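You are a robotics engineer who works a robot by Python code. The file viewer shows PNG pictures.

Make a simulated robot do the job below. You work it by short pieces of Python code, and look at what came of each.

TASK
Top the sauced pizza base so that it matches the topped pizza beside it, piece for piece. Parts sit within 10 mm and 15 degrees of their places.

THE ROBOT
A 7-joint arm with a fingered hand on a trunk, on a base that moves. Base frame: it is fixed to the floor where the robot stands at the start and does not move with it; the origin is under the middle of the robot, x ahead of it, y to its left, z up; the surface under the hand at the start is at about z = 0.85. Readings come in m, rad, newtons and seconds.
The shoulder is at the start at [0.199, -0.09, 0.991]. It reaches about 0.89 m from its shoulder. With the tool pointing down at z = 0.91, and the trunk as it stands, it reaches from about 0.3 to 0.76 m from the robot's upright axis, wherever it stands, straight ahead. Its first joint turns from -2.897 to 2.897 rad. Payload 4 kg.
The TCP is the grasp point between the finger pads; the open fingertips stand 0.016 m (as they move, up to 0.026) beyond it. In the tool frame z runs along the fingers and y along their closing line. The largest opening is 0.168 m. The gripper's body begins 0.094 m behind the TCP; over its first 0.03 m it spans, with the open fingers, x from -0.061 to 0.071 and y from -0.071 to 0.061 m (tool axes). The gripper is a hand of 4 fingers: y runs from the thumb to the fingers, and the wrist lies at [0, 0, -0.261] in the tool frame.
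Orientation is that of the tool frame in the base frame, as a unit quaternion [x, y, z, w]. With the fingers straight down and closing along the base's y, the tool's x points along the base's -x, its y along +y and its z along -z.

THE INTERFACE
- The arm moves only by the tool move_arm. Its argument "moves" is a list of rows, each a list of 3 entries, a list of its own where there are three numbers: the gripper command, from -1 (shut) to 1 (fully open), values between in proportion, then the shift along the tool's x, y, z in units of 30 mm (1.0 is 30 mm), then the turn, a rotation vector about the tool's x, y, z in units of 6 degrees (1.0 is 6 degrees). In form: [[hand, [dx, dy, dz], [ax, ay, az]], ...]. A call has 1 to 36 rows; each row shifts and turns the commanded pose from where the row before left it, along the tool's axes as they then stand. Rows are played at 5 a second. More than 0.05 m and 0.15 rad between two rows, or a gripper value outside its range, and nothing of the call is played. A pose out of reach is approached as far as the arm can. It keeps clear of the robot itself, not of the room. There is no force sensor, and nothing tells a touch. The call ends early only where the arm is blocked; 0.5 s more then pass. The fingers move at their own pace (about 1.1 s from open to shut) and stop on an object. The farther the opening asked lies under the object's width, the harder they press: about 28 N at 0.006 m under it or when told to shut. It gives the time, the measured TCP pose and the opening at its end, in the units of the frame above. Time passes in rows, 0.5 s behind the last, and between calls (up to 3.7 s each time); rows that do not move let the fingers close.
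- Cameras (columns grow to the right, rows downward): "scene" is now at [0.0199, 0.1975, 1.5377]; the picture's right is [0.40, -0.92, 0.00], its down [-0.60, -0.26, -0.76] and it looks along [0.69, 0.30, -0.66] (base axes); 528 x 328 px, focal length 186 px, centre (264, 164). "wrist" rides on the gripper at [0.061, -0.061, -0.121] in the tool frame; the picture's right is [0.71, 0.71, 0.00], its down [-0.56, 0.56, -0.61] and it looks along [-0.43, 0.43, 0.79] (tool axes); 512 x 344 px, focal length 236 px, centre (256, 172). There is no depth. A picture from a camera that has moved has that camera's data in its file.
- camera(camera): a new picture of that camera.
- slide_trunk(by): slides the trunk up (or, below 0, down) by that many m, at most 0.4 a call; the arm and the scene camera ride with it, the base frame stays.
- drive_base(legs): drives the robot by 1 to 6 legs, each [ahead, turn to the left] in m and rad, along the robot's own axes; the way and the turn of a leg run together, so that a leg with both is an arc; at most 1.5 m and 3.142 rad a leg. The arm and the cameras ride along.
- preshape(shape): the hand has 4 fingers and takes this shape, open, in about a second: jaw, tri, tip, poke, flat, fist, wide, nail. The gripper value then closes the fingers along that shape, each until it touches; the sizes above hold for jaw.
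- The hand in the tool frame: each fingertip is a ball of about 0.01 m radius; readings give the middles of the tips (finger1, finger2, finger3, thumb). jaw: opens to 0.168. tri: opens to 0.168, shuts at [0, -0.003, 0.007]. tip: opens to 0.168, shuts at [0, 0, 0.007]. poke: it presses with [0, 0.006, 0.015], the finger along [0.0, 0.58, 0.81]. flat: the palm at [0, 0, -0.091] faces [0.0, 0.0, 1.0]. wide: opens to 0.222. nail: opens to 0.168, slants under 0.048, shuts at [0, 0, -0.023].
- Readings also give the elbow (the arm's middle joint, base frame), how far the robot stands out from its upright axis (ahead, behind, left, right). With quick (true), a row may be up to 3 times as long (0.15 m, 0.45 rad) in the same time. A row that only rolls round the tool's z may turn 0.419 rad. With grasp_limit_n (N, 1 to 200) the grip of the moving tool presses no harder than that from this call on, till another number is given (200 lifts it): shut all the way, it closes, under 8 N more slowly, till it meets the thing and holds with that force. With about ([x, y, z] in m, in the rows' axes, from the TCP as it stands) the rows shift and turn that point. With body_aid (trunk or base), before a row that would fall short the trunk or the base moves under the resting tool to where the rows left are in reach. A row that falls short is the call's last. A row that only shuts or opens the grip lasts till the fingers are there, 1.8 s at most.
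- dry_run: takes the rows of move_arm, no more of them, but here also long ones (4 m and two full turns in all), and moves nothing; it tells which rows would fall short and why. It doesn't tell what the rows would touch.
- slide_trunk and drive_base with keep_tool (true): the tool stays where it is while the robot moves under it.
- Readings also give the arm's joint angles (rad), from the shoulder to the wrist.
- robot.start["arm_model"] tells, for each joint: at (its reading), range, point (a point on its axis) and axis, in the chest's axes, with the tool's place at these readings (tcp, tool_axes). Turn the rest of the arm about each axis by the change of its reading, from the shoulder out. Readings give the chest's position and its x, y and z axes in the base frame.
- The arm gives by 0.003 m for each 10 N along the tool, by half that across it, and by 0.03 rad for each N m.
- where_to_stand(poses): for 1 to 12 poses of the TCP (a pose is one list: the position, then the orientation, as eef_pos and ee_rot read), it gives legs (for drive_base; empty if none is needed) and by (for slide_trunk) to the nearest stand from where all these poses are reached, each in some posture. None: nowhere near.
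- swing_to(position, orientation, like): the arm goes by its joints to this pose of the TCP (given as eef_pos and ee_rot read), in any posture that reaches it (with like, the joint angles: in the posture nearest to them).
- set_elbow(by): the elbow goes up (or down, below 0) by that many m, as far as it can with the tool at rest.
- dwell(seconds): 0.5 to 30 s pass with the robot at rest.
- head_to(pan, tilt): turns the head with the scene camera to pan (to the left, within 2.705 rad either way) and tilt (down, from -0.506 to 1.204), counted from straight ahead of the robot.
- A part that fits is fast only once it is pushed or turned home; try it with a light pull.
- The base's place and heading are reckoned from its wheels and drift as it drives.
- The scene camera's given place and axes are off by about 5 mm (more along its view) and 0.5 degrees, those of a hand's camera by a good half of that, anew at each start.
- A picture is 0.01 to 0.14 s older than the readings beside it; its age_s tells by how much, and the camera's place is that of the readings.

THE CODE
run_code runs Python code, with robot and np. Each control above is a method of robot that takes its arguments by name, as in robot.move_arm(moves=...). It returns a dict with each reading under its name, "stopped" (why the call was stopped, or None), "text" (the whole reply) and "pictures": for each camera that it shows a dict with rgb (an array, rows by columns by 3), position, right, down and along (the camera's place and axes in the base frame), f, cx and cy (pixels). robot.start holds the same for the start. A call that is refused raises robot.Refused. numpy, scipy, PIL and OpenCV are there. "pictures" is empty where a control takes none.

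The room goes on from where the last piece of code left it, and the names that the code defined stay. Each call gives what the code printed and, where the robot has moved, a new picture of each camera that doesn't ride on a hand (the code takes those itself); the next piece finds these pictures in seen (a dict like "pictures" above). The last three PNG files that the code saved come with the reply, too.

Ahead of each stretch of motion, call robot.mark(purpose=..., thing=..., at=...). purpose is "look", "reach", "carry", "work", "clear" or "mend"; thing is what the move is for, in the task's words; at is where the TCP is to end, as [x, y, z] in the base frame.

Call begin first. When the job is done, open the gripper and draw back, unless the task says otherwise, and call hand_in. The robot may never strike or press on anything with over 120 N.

Request:
begin()

```text
The code runs in /workdir/runs/start0.
time_s: 0.0
eef_pos: [0.3371, 0.1901, 1.1083]
ee_rot: [0.0, 1.0, 0.0, 0.0]
opening: 0.1679
shape: jaw
fingertips: [[0.0931, -0.0001, 0.0075], [0.0001, 0.0926, 0.0074], [-0.0928, 0.0006, 0.007], [0.0005, -0.0924, 0.0069]]
joint angles: [0.576, -1.567, -0.007, 1.578, -0.539, 1.571, -0.04]
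elbow: [0.2175, -0.0621, 1.332]
trunk travel left (down, up): [-0.555, 0.035]
robot x, y, heading: [0.004, -0.0006, -0.002]
stands out: [0.442, 0.255, 0.295, 0.267]
chest position: [0.0006, 0.0007, 1.0699]
chest axes: [[1.0, 0.0, 0.0], [0.0, 1.0, -0.0001], [0.0, 0.0001, 1.0]]
head pan, tilt: [0.407, 0.716]
at 0 s; pictures: scene
```

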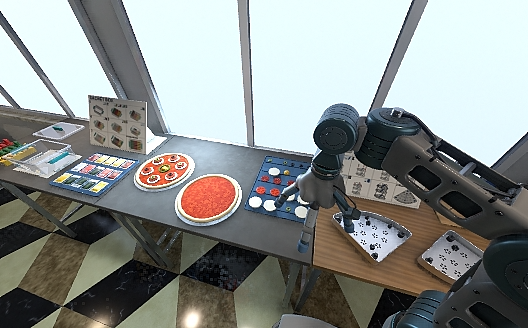

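```python
from PIL import Image
import cv2, json
s=robot.start
print({k:(v if k not in('pictures','text') else None) for k,v in s.items()})
def info(p): return {k:(np.round(v,4).tolist() if k!='rgb' else v.shape) for k,v in p.items()}
p0=s['pictures']['scene']; print(info(p0))
def save(p,name,box=None,sc=3):
    im=p['rgb'] if isinstance(p,dict) else p
    if box: im=im[box[1]:box[3],box[0]:box[2]]
    im=cv2.resize(im,None,fx=sc,fy=sc,interpolation=cv2.INTER_CUBIC)
    Image.fromarray(im).save(name)
save(p0,'s0.png',(120,130,340,250),6)
r=robot.camera(camera='wrist'); w0=r['pictures']['wrist']; print(info(w0))
save(w0,'w0.png',None,2)
```

```text
{'stopped': None, 'text': None, 'time_s': 0.0, 'eef_pos': [0.3371, 0.1901, 1.1083], 'ee_rot': [0.0, 1.0, 0.0, 0.0], 'opening': 0.1679, 'shape': 'jaw', 'fingertips': [[0.0931, -0.0001, 0.0075], [0.0001, 0.0926, 0.0074], [-0.0928, 0.0006, 0.007], [0.0005, -0.0924, 0.0069]], 'joint angles': [0.576, -1.567, -0.007, 1.578, -0.539, 1.571, -0.04], 'elbow': [0.2175, -0.0621, 1.332], 'trunk travel left (down, up)': [-0.555, 0.035], 'robot x, y, heading': [0.004, -0.0006, -0.002], 'stands out': [0.442, 0.255, 0.295, 0.267], 'chest position': [0.0006, 0.0007, 1.0699], 'chest axes': [[1.0, 0.0, 0.0], [0.0, 1.0, -0.0001], [0.0, 0.0001, 1.0]], 'head pan, tilt': [0.407, 0.716], 'pictures': None, 'arm_model': {'at': [0.57561, -1.56731, -0.00663, 1.57743, -0.53878, 1.57062, -0.04049], 'range': [[-2.86234, 2.86234], [-2.35619, 2.35619], [-1.46608, 2.05949], [0.03491, 2.56563], [-1.46608, 1.46608], [-2.00713, 2.00713], [-3.00197, 3.00197]], 'point': [[0.06, 0.0, -0.1597], [0.1992, -0.0904, -0.0797], [0.1992, -0.0904, 0.0001], [0.218, -0.0618, 0.2626], [0.3337, 0.1152, 0.2985], [0.3368, 0.1901, 0.2985], [0.3368, 0.1901, 0.2285]], 'axis': [[0.0, 0.0001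, -1.0], [0.0, 0.0001, -1.0], [-0.8369, 0.5473, 0.0], [-0.8369, 0.5473, 0.0], [0.0, 0.0, -1.0], [-0.9992, 0.0404, 0.0], [0.0, 0.0001, -1.0]], 'slides': [False, False, False, False, False, False, False], 'tcp': [0.3367, 0.1901, 0.0377], 'tool_axes': [[-1.0, 0.0, 0.0], [0.0, 1.0, 0.0001], [0.0, 0.0001, -1.0]]}}
{'position': [0.0199, 0.1975, 1.5377], 'right': [0.3951, -0.9186, 0.0], 'down': [-0.6022, -0.2591, -0.7552], 'along': [0.6937, 0.2984, -0.6555], 'f': 186.5, 'cx': 264.0, 'cy': 164.0, 'age_s': 0.024, 'rgb': (328, 528, 3)}
{'position': [0.2756, 0.1286, 1.2296], 'right': [-0.7081, 0.7061, -0.0004], 'down': [0.5565, 0.5584, 0.6154], 'along': [0.4347, 0.4355, -0.7882], 'f': 236.5, 'cx': 256.0, 'cy': 172.0, 'age_s': 0.043, 'rgb': (344, 512, 3)}
at 0 s; pictures: s0.png, w0.png
```

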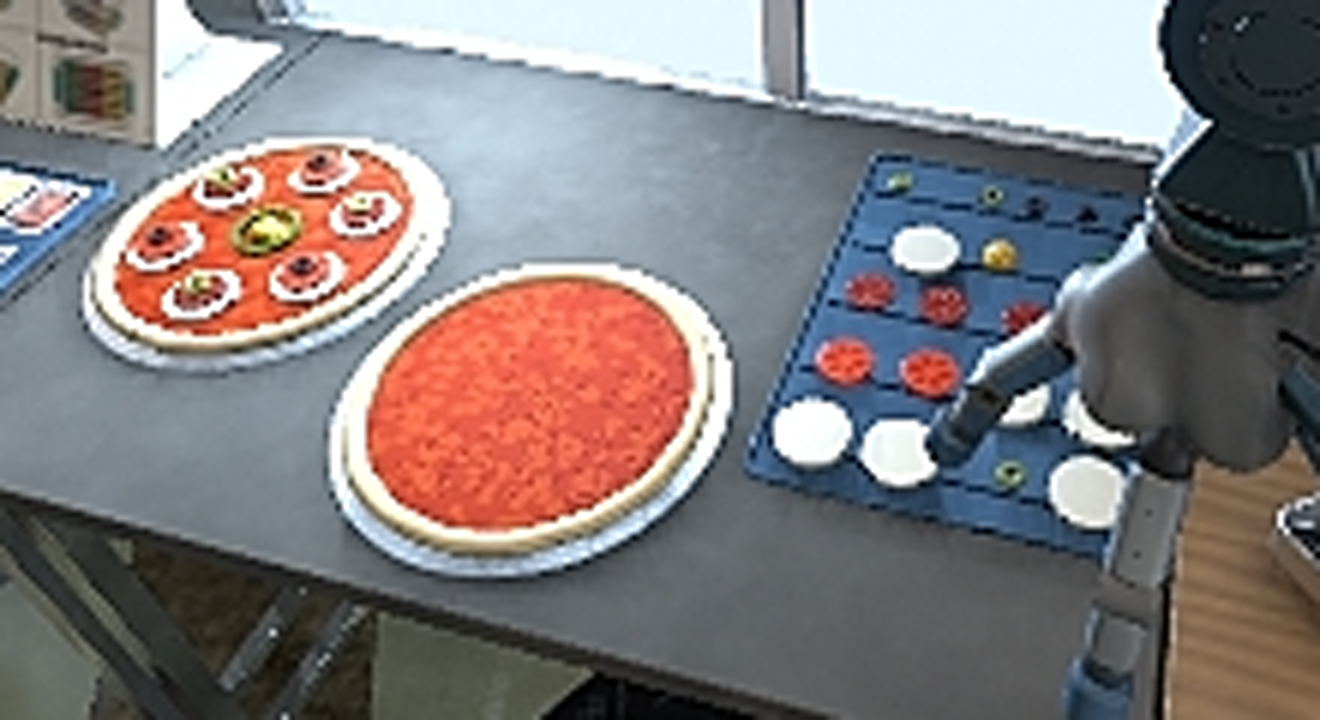

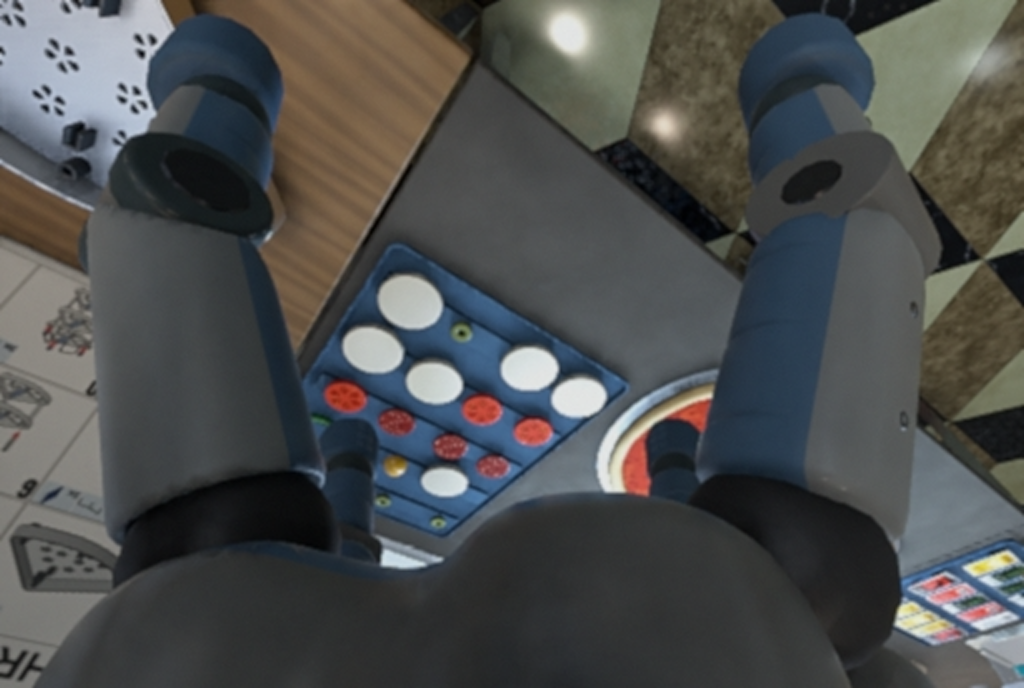

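```python
def ray(p,u,v):
    d=np.array(p['along'])+np.array(p['right'])*(u-p['cx'])/p['f']+np.array(p['down'])*(v-p['cy'])/p['f']
    return np.array(p['position']),d
def hit(p,u,v,z=0.85):
    o,d=ray(p,u,v); return o+d*(z-o[2])/d[2]
def proj(p,X):
    X=np.asarray(X,float)-np.array(p['position'])
    z=X@np.array(p['along'])
    return np.stack([p['cx']+p['f']*(X@np.array(p['right']))/z,p['cy']+p['f']*(X@np.array(p['down']))/z],-1)
def ortho(p,x0,x1,y0,y1,z,res=0.001,name=None,grid=0.05):
    # up = +x, left=+y
    xs=np.arange(x1,x0,-res); ys=np.arange(y1,y0,-res)
    X,Y=np.meshgrid(xs,ys,indexing='ij')
    P=np.stack([X,Y,np.full_like(X,z)],-1)
    uv=proj(p,P).astype(np.float32)
    im=cv2.remap(p['rgb'],uv[...,0],uv[...,1],cv2.INTER_CUBIC)
    out=im.copy()
    if grid:
        for gx in np.arange(np.ceil(x0/grid)*grid,x1,grid):
            r=int(round((x1-gx)/res)); cv2.line(out,(0,r),(12,r),(255,255,0),1); cv2.putText(out,'%.2f'%gx,(14,r+4),0,0.4,(255,255,0),1)
        for gy in np.arange(np.ceil(y0/grid)*grid,y1,grid):
            c=int(round((y1-gy)/res)); cv2.line(out,(c,0),(c,12),(255,255,0),1); cv2.putText(out,'%.2f'%gy,(c-14,24),0,0.4,(255,255,0),1)
    if name: Image.fromarray(out).save(name)
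    return im
for n,(u,v) in dict(model=(164,171),base=(208,198),trayNL=(244,208),trayFL=(266,155),edge1=(120,211),edge2=(250,252),far=(250,146)).items(): print(n,hit(p0,u,v))
ortho(p0,0.25,1.0,0.05,1.2,0.855,0.001,'o0.png');
ortho(w0,0.25,1.0,0.05,0.8,0.855,0.001,'o1.png');
```

```text
model [0.48173613 0.98312557 0.85      ]
base [0.42330644 0.6544113  0.85      ]
trayNL [0.43998848 0.47448803 0.85      ]
trayFL [0.82751064 0.53193473 0.85      ]
edge1 [0.21249353 0.96370331 0.85      ]
edge2 [0.27809514 0.36408294 0.85      ]
far [0.87232132 0.66063563 0.85      ]
at 0 s; pictures: o0.png, o1.png
```

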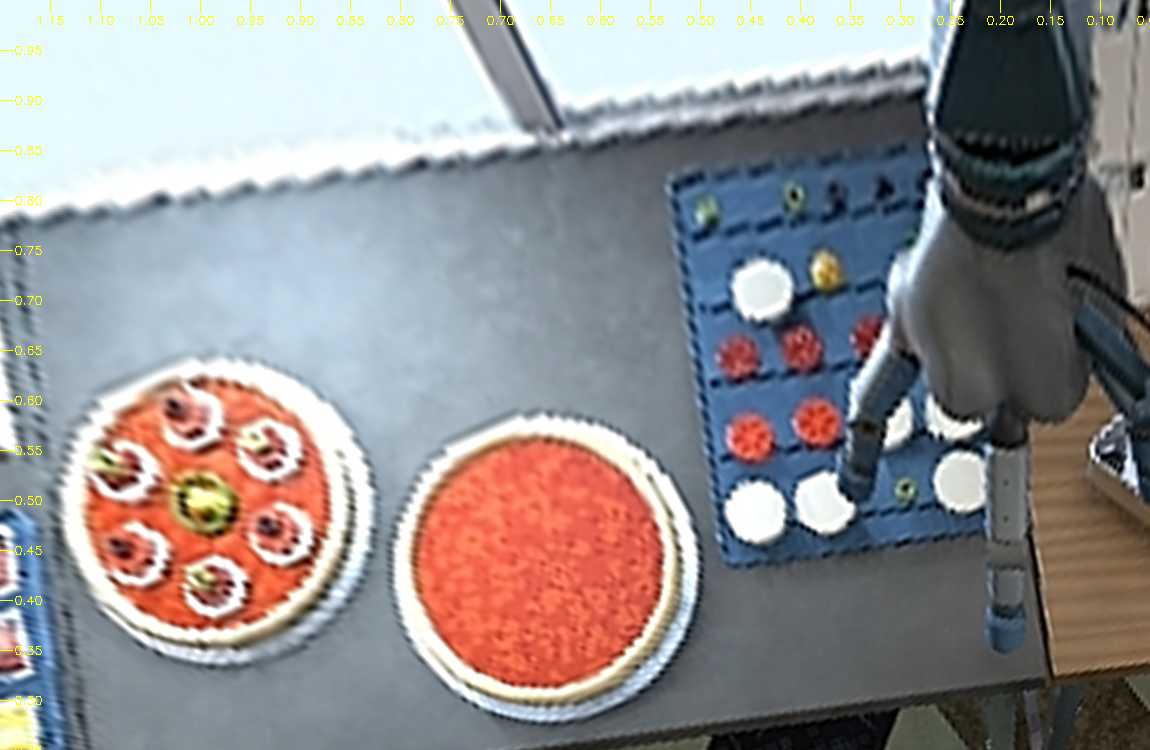

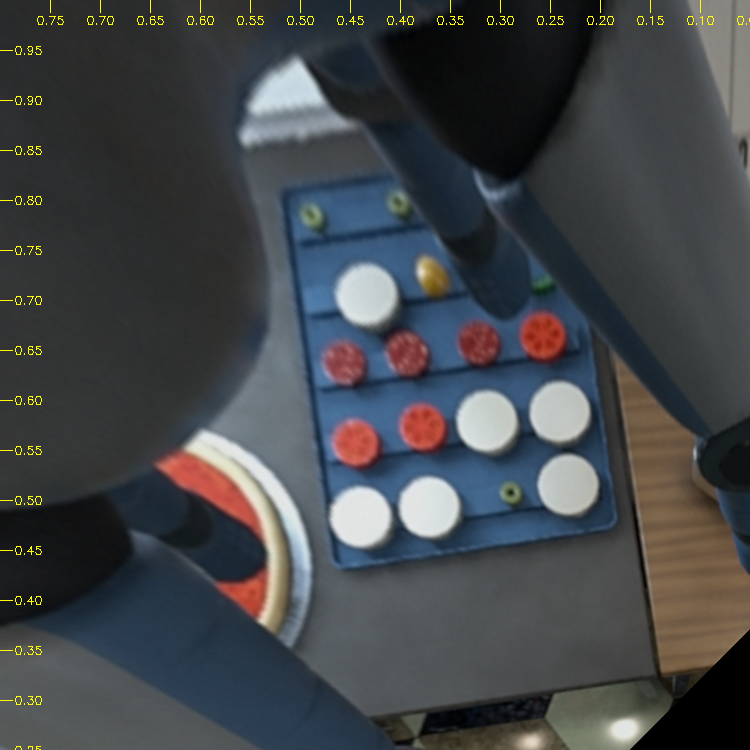

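```python
Q=[0,1,0,0]
poses=[[0.785,0.488,0.87]+Q,[0.82,0.27,0.87]+Q,[0.516,0.232,0.87]+Q,[0.36,0.655,0.88]+Q,[0.48,0.74,0.88]+Q,[0.785,0.488,0.95]+Q,[0.82,0.27,0.95]+Q]
r=robot.where_to_stand(poses=poses); print(r['text'])
robot.mark(purpose='look',thing='floor beside the table',at=[0.337,0.19,1.108])
r=robot.head_to(pan=0.9,tilt=1.15); print(r['text'])
p1=r['pictures']['scene']; print(info(p1)); save(p1,'s1.png',None,2.5)
```

```text
legs: [[0.0, 1.052], [0.6047, 0.0], [0.0, -0.791]]
by: -0.2
time_s: 1.3
eef_pos: [0.3371, 0.1901, 1.1083]
ee_rot: [0.0, 1.0, 0.0, 0.0]
opening: 0.1679
shape: jaw
fingertips: [[0.0931, -0.0001, 0.0075], [0.0001, 0.0926, 0.0074], [-0.0928, 0.0006, 0.007], [0.0005, -0.0924, 0.0069]]
joint angles: [0.576, -1.567, -0.007, 1.578, -0.539, 1.571, -0.04]
elbow: [0.2175, -0.0621, 1.332]
trunk travel left (down, up): [-0.555, 0.035]
robot x, y, heading: [0.004, -0.0006, -0.002]
stands out: [0.442, 0.255, 0.295, 0.267]
chest position: [0.0006, 0.0007, 1.0699]
chest axes: [[1.0, 0.0, 0.0], [0.0, 1.0, -0.0001], [0.0, 0.0001, 1.0]]
head pan, tilt: [0.899, 1.15]
Traceback (most recent call last):
  File "code3", line 7, in <module>
    p1=r['pictures']['scene']; print(info(p1)); save(p1,'s1.png',None,2.5)
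       ~~~~~~~~~~~~~^^^^^^^^^
KeyError: 'scene'
at 1 s; pictures: scene
```

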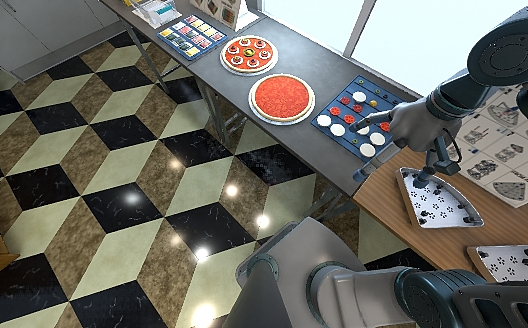

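```python
p1=seen['scene']; print(info(p1)); save(p1,'s1.png',None,3)
ortho(p1,-0.6,1.0,-0.5,1.5,0.0,0.002,'o0.png',grid=0.1);
ortho(p1,0.15,0.95,0.05,1.2,0.855,0.001,'o1.png');
```

```text
{'position': [-0.022, 0.2109, 1.505], 'right': [0.7828, -0.6222, 0.0], 'down': [-0.5678, -0.7143, -0.4091], 'along': [0.2545, 0.3202, -0.9125], 'f': 186.5, 'cx': 264.0, 'cy': 164.0, 'age_s': 0.05, 'rgb': (328, 528, 3)}
at 1 s; pictures: s1.png, o0.png, o1.png
```

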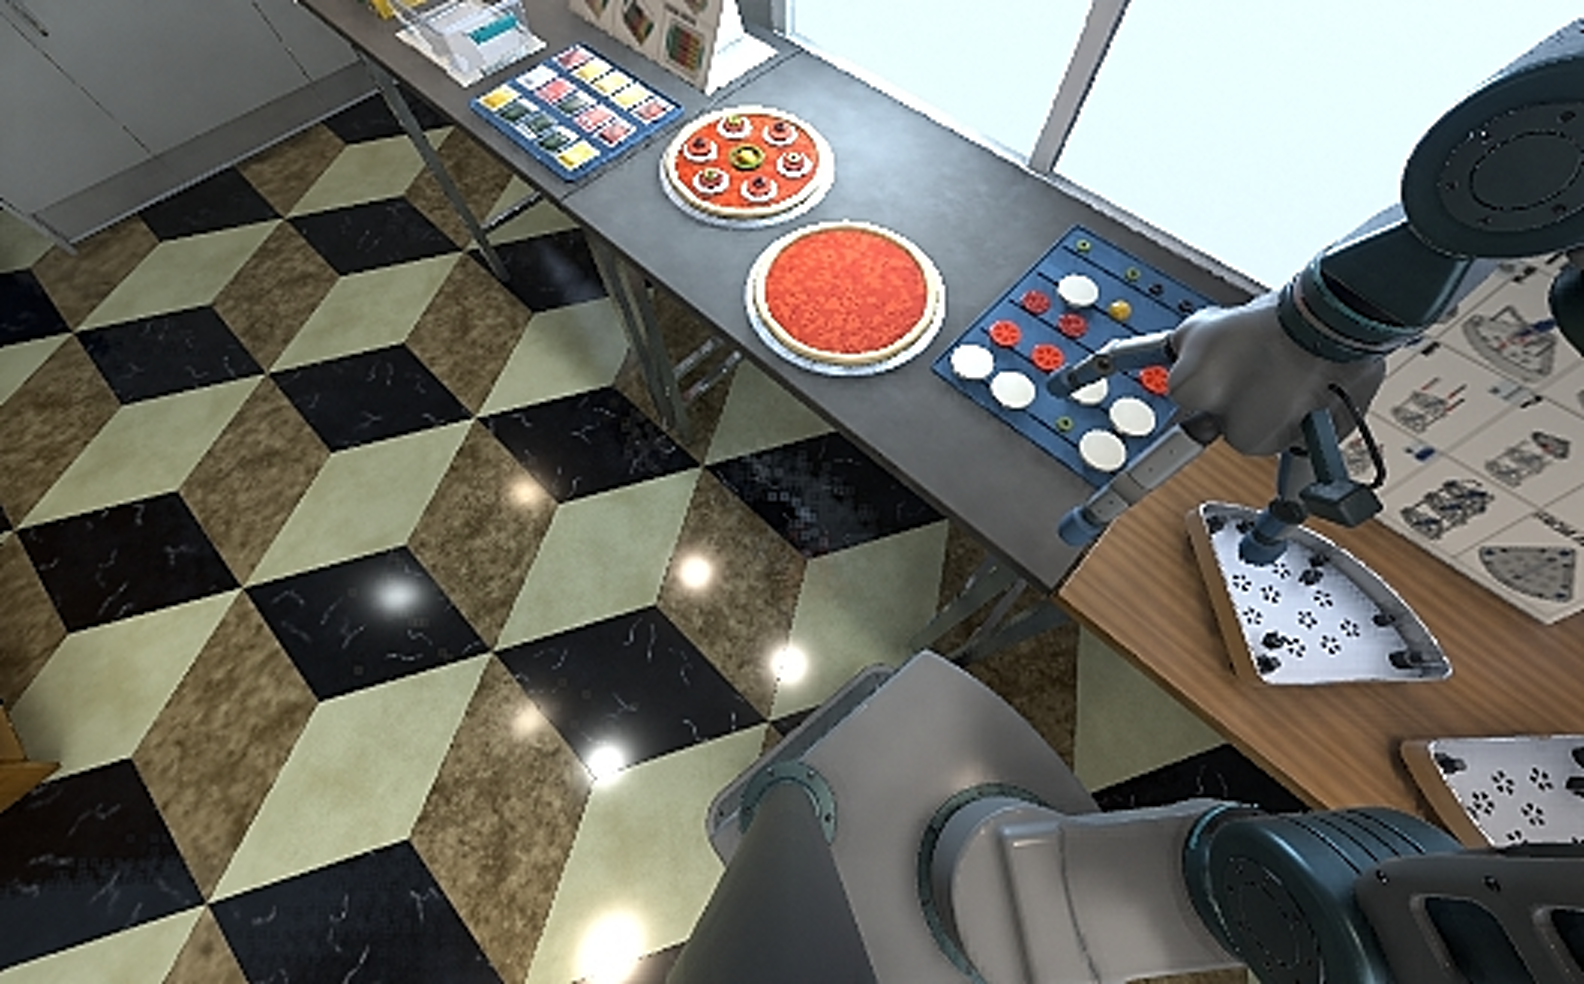

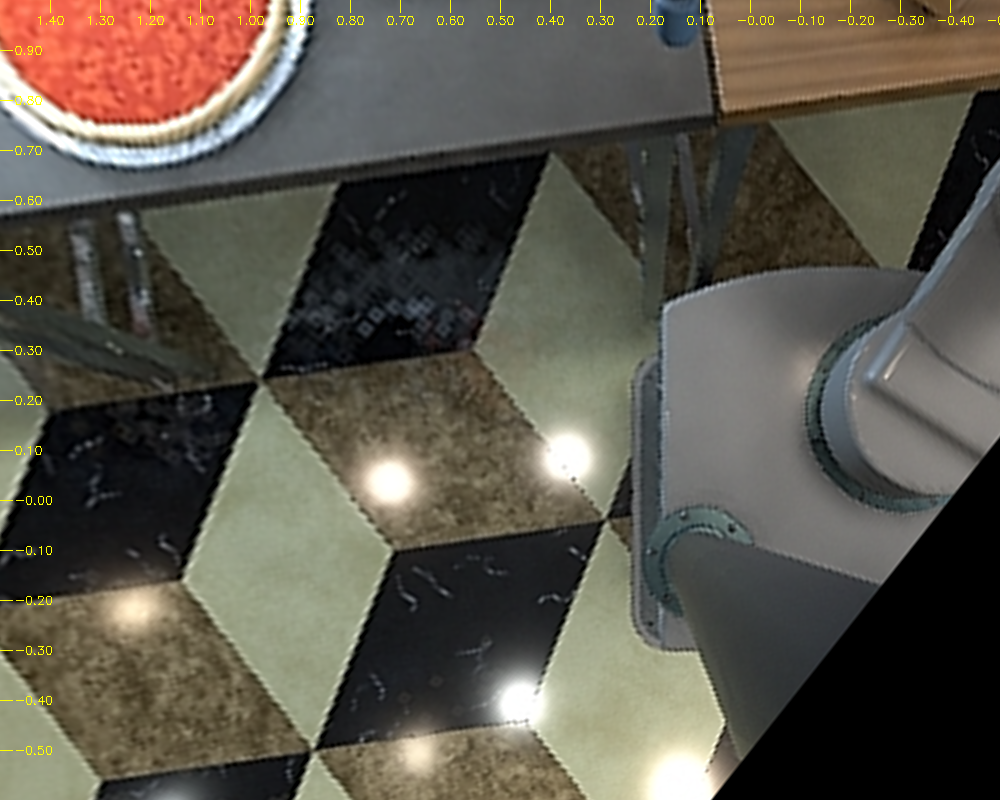

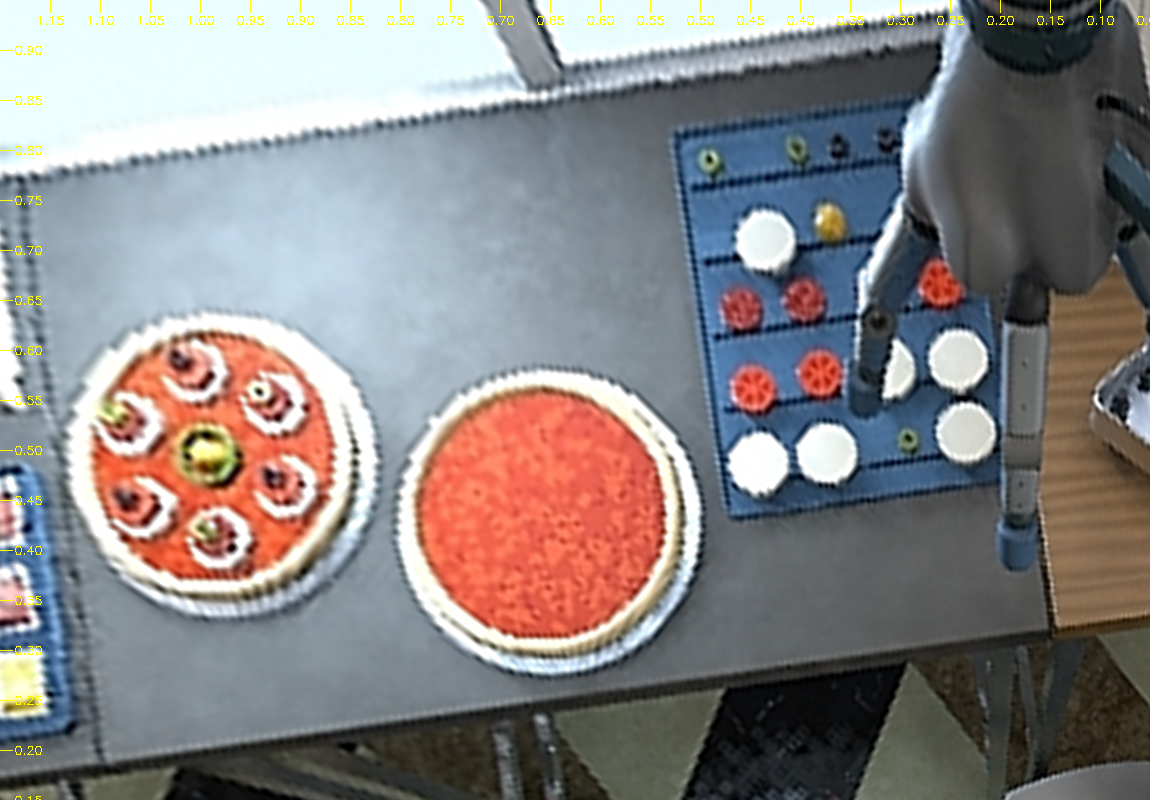

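```python
robot.mark(purpose='reach',thing='stand in front of the toppings tray and pizza base',at=[0.29,0.52,1.108])
r=robot.drive_base(legs=[[0,1.68],[0.295,0],[0,-1.547]]); print(r['text'])
r=robot.head_to(pan=0.0,tilt=0.95); print(r['text'])
```

```text
time_s: 11.2
eef_pos: [0.2597, 0.5281, 1.108]
ee_rot: [-0.08, 0.997, 0.0, 0.001]
opening: 0.1679
shape: jaw
fingertips: [[0.0931, -0.0001, 0.0075], [0.0001, 0.0926, 0.0074], [-0.0928, 0.0006, 0.007], [0.0005, -0.0924, 0.0069]]
joint angles: [0.574, -1.566, -0.009, 1.578, -0.538, 1.571, -0.042]
elbow: [0.186, 0.2587, 1.3339]
trunk travel left (down, up): [-0.555, 0.035]
robot x, y, heading: [-0.0413, 0.286, 0.158]
stands out: [0.442, 0.262, 0.295, 0.267]
chest position: [-0.041, 0.2871, 1.0702]
chest axes: [[0.9875, 0.1575, 0.0], [-0.1575, 0.9875, -0.0001], [0.0, 0.0001, 1.0]]
head pan, tilt: [0.899, 1.15]
time_s: 12.8
eef_pos: [0.2595, 0.5285, 1.108]
ee_rot: [-0.08, 0.997, 0.0, 0.001]
opening: 0.1679
shape: jaw
fingertips: [[0.0931, -0.0001, 0.0075], [0.0001, 0.0926, 0.0074], [-0.0928, 0.0006, 0.007], [0.0005, -0.0924, 0.0069]]
joint angles: [0.574, -1.566, -0.007, 1.578, -0.538, 1.571, -0.042]
elbow: [0.1806, 0.262, 1.3336]
trunk travel left (down, up): [-0.555, 0.035]
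robot x, y, heading: [-0.0413, 0.286, 0.158]
stands out: [0.442, 0.262, 0.295, 0.267]
chest position: [-0.041, 0.287, 1.0702]
chest axes: [[0.9874, 0.1585, 0.0], [-0.1585, 0.9874, -0.0001], [0.0, 0.0001, 1.0]]
head pan, tilt: [0.0, 0.949]
at 13 s; pictures: scene
```

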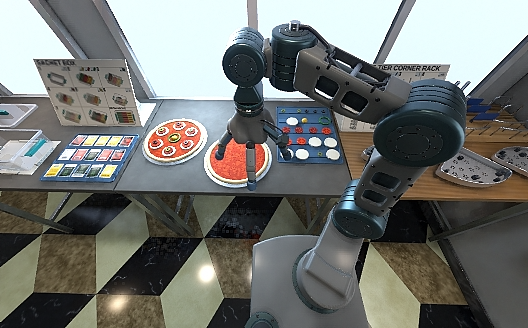

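```python
p2=seen['scene']; print(info(p2)); save(p2,'s1.png',(130,80,400,328),5)
for n,(u,v) in dict(e1=(130,193),e2=(320,196)).items(): print(n,hit(p2,u,v))
ortho(p2,0.15,0.95,0.05,1.2,0.855,0.001,'o1.png');
w1=robot.camera(camera='wrist')['pictures']['wrist']; save(w1,'w0.png',None,2)
```

```text
{'position': [-0.0529, 0.4504, 1.5187], 'right': [0.1592, -0.9872, 0.0001], 'down': [-0.8024, -0.1295, -0.5825], 'along': [0.5751, 0.0927, -0.8128], 'f': 186.5, 'cx': 264.0, 'cy': 164.0, 'age_s': 0.036, 'rgb': (328, 528, 3)}
e1 [0.19575447 1.02910854 0.85      ]
e2 [0.30259957 0.28486216 0.85      ]
at 13 s; pictures: s1.png, o1.png, w0.png
```

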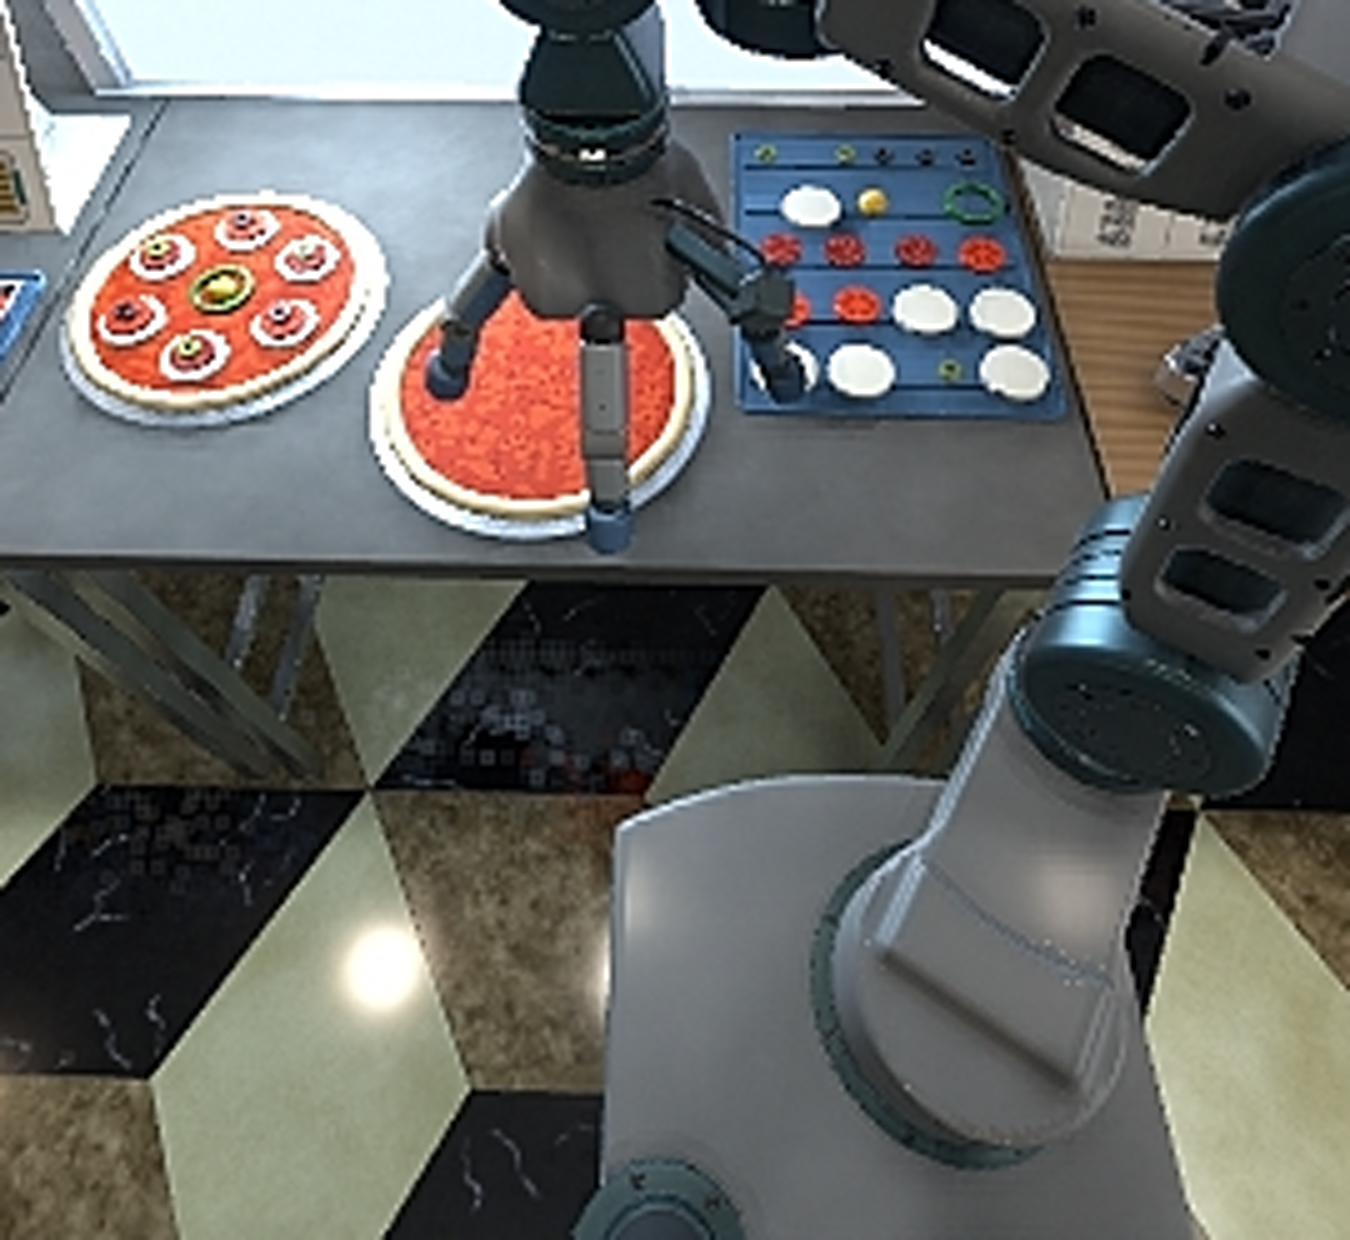

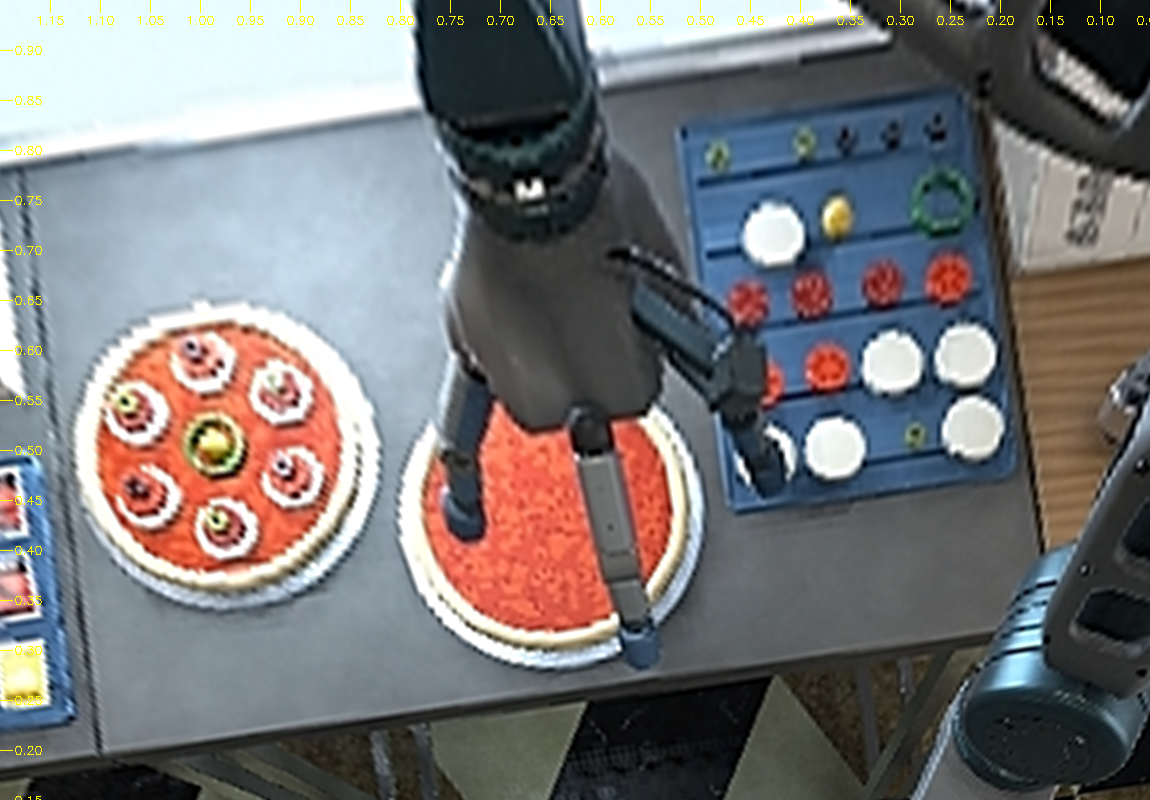

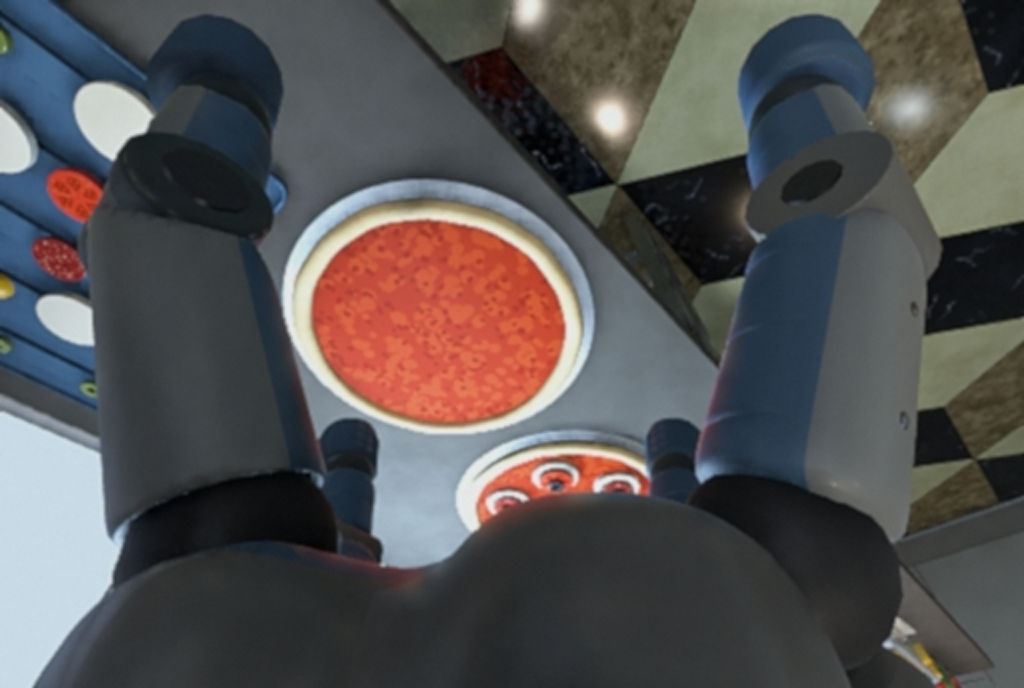

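```python
r=robot.drive_base(legs=[[0.10,0]]); print(r['text'])
from scipy.spatial.transform import Rotation as Rot
last=r
p3=robot.camera(camera='scene')['pictures']['scene']
w2=robot.camera(camera='wrist')['pictures']['wrist']; save(w2,'w0.png',None,2)
ortho(p3,0.15,0.95,0.05,1.2,0.855,0.001,'o1.png');
ortho(w2,0.25,0.75,0.45,1.2,0.865,0.0007,'o0.png');
```

```text
time_s: 14.3
eef_pos: [0.3584, 0.5429, 1.1088]
ee_rot: [-0.08, 0.997, 0.0, 0.001]
opening: 0.1679
shape: jaw
fingertips: [[0.0931, -0.0001, 0.0075], [0.0001, 0.0926, 0.0074], [-0.0928, 0.0006, 0.007], [0.0005, -0.0924, 0.0069]]
joint angles: [0.574, -1.566, -0.007, 1.578, -0.538, 1.571, -0.042]
elbow: [0.2817, 0.2787, 1.3319]
trunk travel left (down, up): [-0.555, 0.035]
robot x, y, heading: [0.0586, 0.3006, 0.157]
stands out: [0.442, 0.259, 0.295, 0.267]
chest position: [0.056, 0.3021, 1.0707]
chest axes: [[0.9875, 0.1579, 0.0002], [-0.1579, 0.9875, -0.0001], [-0.0002, 0.0, 1.0]]
head pan, tilt: [0.0, 0.949]
at 14 s; pictures: scene, w0.png, o1.png, o0.png
```

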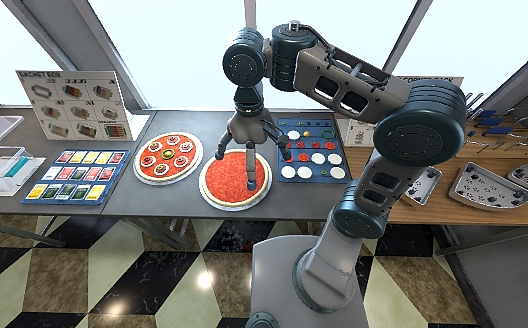

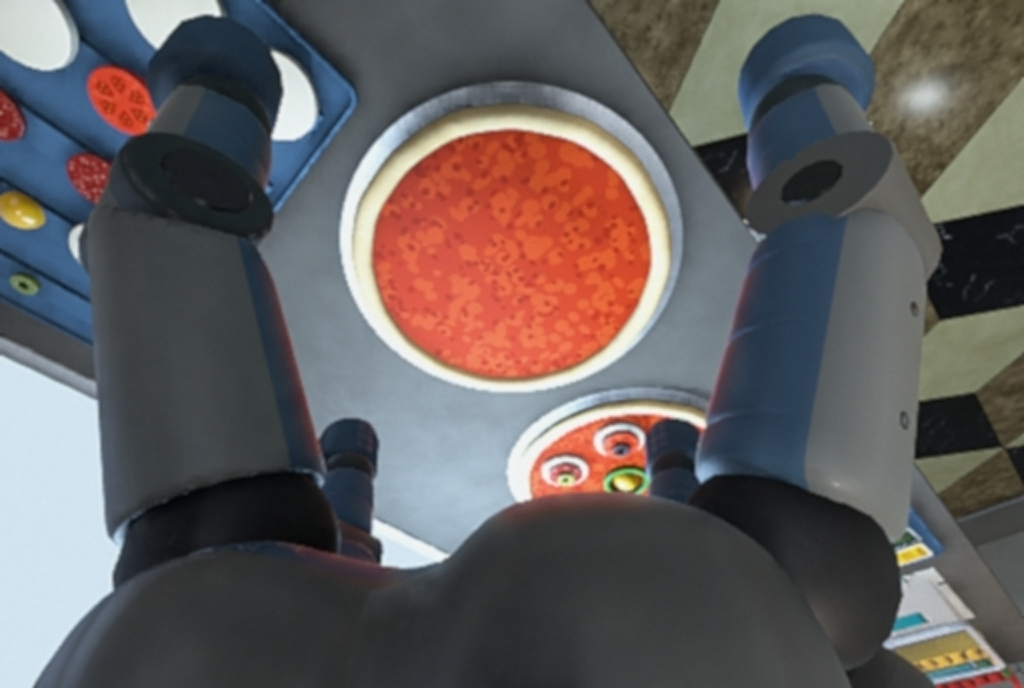

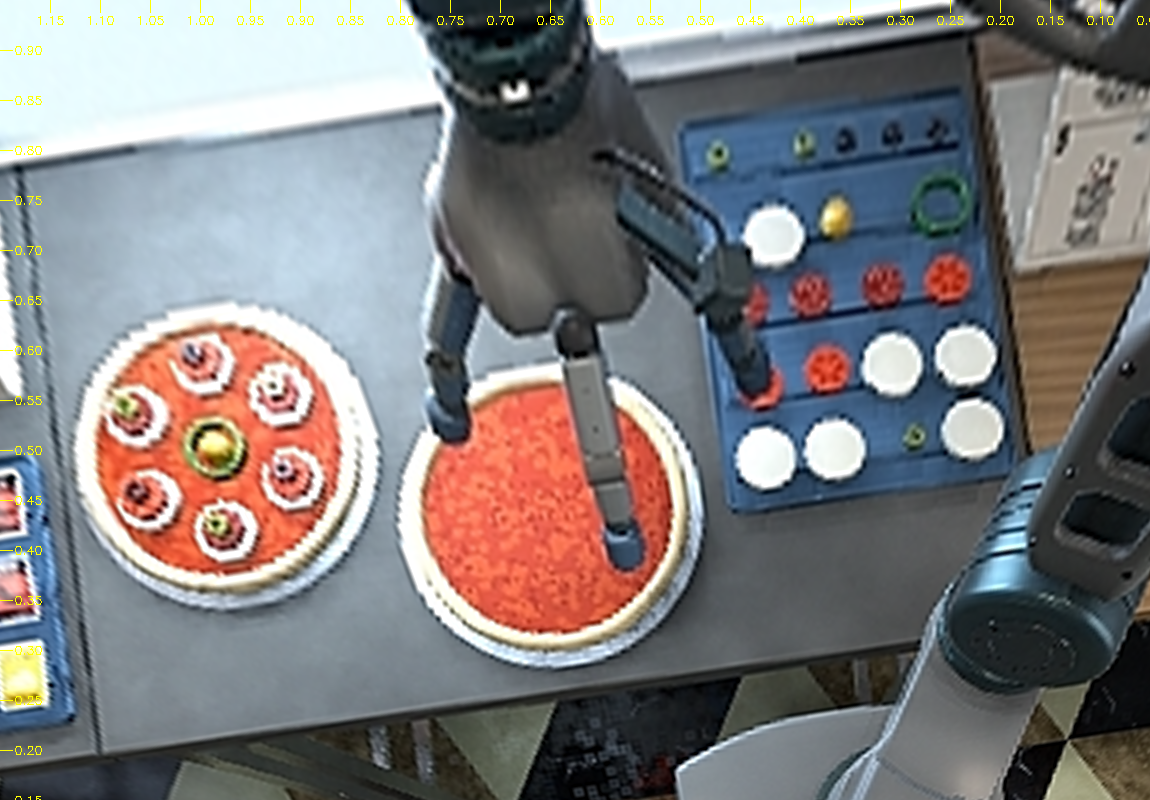

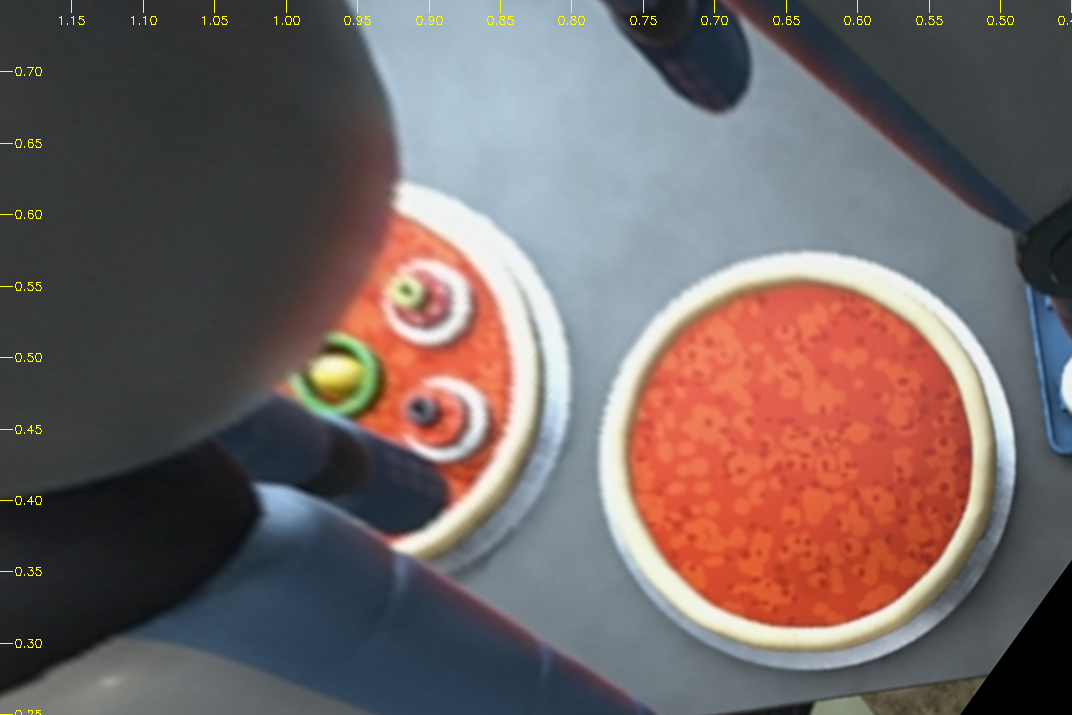

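```python
from scipy.spatial.transform import Slerp
def pose(r=None):
    r=r or last
    return np.array(r['eef_pos'],float),Rot.from_quat(r['ee_rot'])
R0=Rot.from_quat([0,1,0,0])
def Rz(yaw_deg,tilt_deg=0,tdir_deg=0):
    # yaw about base z from the standard down pose; tilt swings the fingers toward tdir
    R=Rot.from_euler('z',yaw_deg,degrees=True)*R0
    if tilt_deg:
        t=np.radians(tdir_deg); ax=np.array([np.sin(t),-np.cos(t),0])
        R=Rot.from_rotvec(ax*np.radians(tilt_deg))*R
    return R
def to_rows(P0,Q0,seq):
    rows=[];p,R=P0,Q0
    for (g,pn,Rn) in seq:
        d=R.inv().apply(pn-p)/0.03; a=np.degrees((R.inv()*Rn).as_rotvec())/6
        rows.append([float(g),[float(x) for x in d],[float(x) for x in a]]); p,R=pn,Rn
    return rows
def line(P0,Q0,P1,Q1,g,vmax=0.042,wmax=0.13,nmin=1,g0=None):
    L=np.linalg.norm(P1-P0); A=(Q0.inv()*Q1).magnitude()
    n=max(nmin,int(np.ceil(max(L/vmax,A/wmax)*1.3)))
    t=np.arange(1,n+1)/n
    a=0.22
    s=np.where(t<a,t*t/(2*a*(1-a)),np.where(t>1-a,1-(1-t)**2/(2*a*(1-a)),(t-a/2)/(1-a)))
    rv=(Q0.inv()*Q1).as_rotvec()
    return [(g,P0+(P1-P0)*k,Q0*Rot.from_rotvec(rv*k)) for k in s]
def run(seq,dry=False,**kw):
    global last
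    P0,Q0=pose()
    rows=to_rows(P0,Q0,seq)
    if dry:
        r=robot.dry_run(moves=rows); print(r['text']); return r
    r=robot.move_arm(moves=rows,**kw); last=r
    p,R=pose(r)
    print('t',r['time_s'],'pos',p,'err mm',np.round((p-seq[-1][1])*1000,1),'rot err deg %.2f'%np.degrees((R.inv()*seq[-1][2]).magnitude()),'open',r['opening'],'stopped',r['stopped'],'q',r['joint angles'],'chest z',r['chest position'][2])
    return r
def wpic():
    return robot.camera(camera='wrist')['pictures']['wrist']
P,Qc=pose()
tgt=np.array([0.435,0.888,1.02]); Qt=Rz(9)
seq=line(P,Qc,tgt,Qt,1.0)
d=run(seq,dry=True); print({k:v for k,v in d.items() if k not in('text','pictures')})
```

```text
every row is in reach
fingertips at the last pose, as now bent (base frame): [[0.344, 0.874, 1.013], [0.421, 0.98, 1.012], [0.528, 0.902, 1.012], [0.45, 0.796, 1.012]]
{'stopped': None, 'every row is in reach': '', 'fingertips at the last pose, as now bent (base frame)': [[0.344, 0.874, 1.013], [0.421, 0.98, 1.012], [0.528, 0.902, 1.012], [0.45, 0.796, 1.012]]}
at 14 s; pictures: scene
```

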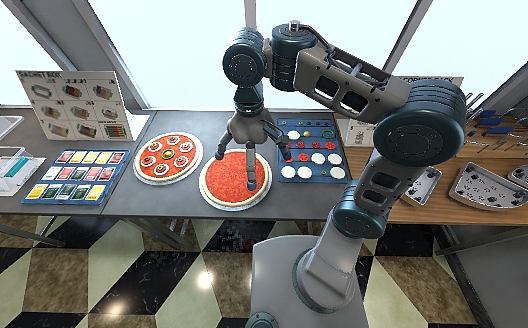

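```python
robot.mark(purpose='look',thing='topped pizza',at=tgt.tolist())
r=run(seq); print(r['pictures'].keys())
w3=wpic(); save(w3,'w0.png',(110,0,400,270),4)
ortho(w3,0.32,0.66,0.80,1.14,0.875,0.0003,'o0.png');
```

```text
t 17.2 pos [0.4352 0.8874 1.0198] err mm [ 0.2 -0.6 -0.2] rot err deg 0.24 open 0.1679 stopped None q [-0.902, -0.003, 0.773, 0.761, -0.01, 1.609, -0.656] chest z 1.0708
dict_keys([])
at 17 s; pictures: scene, w0.png, o0.png
```

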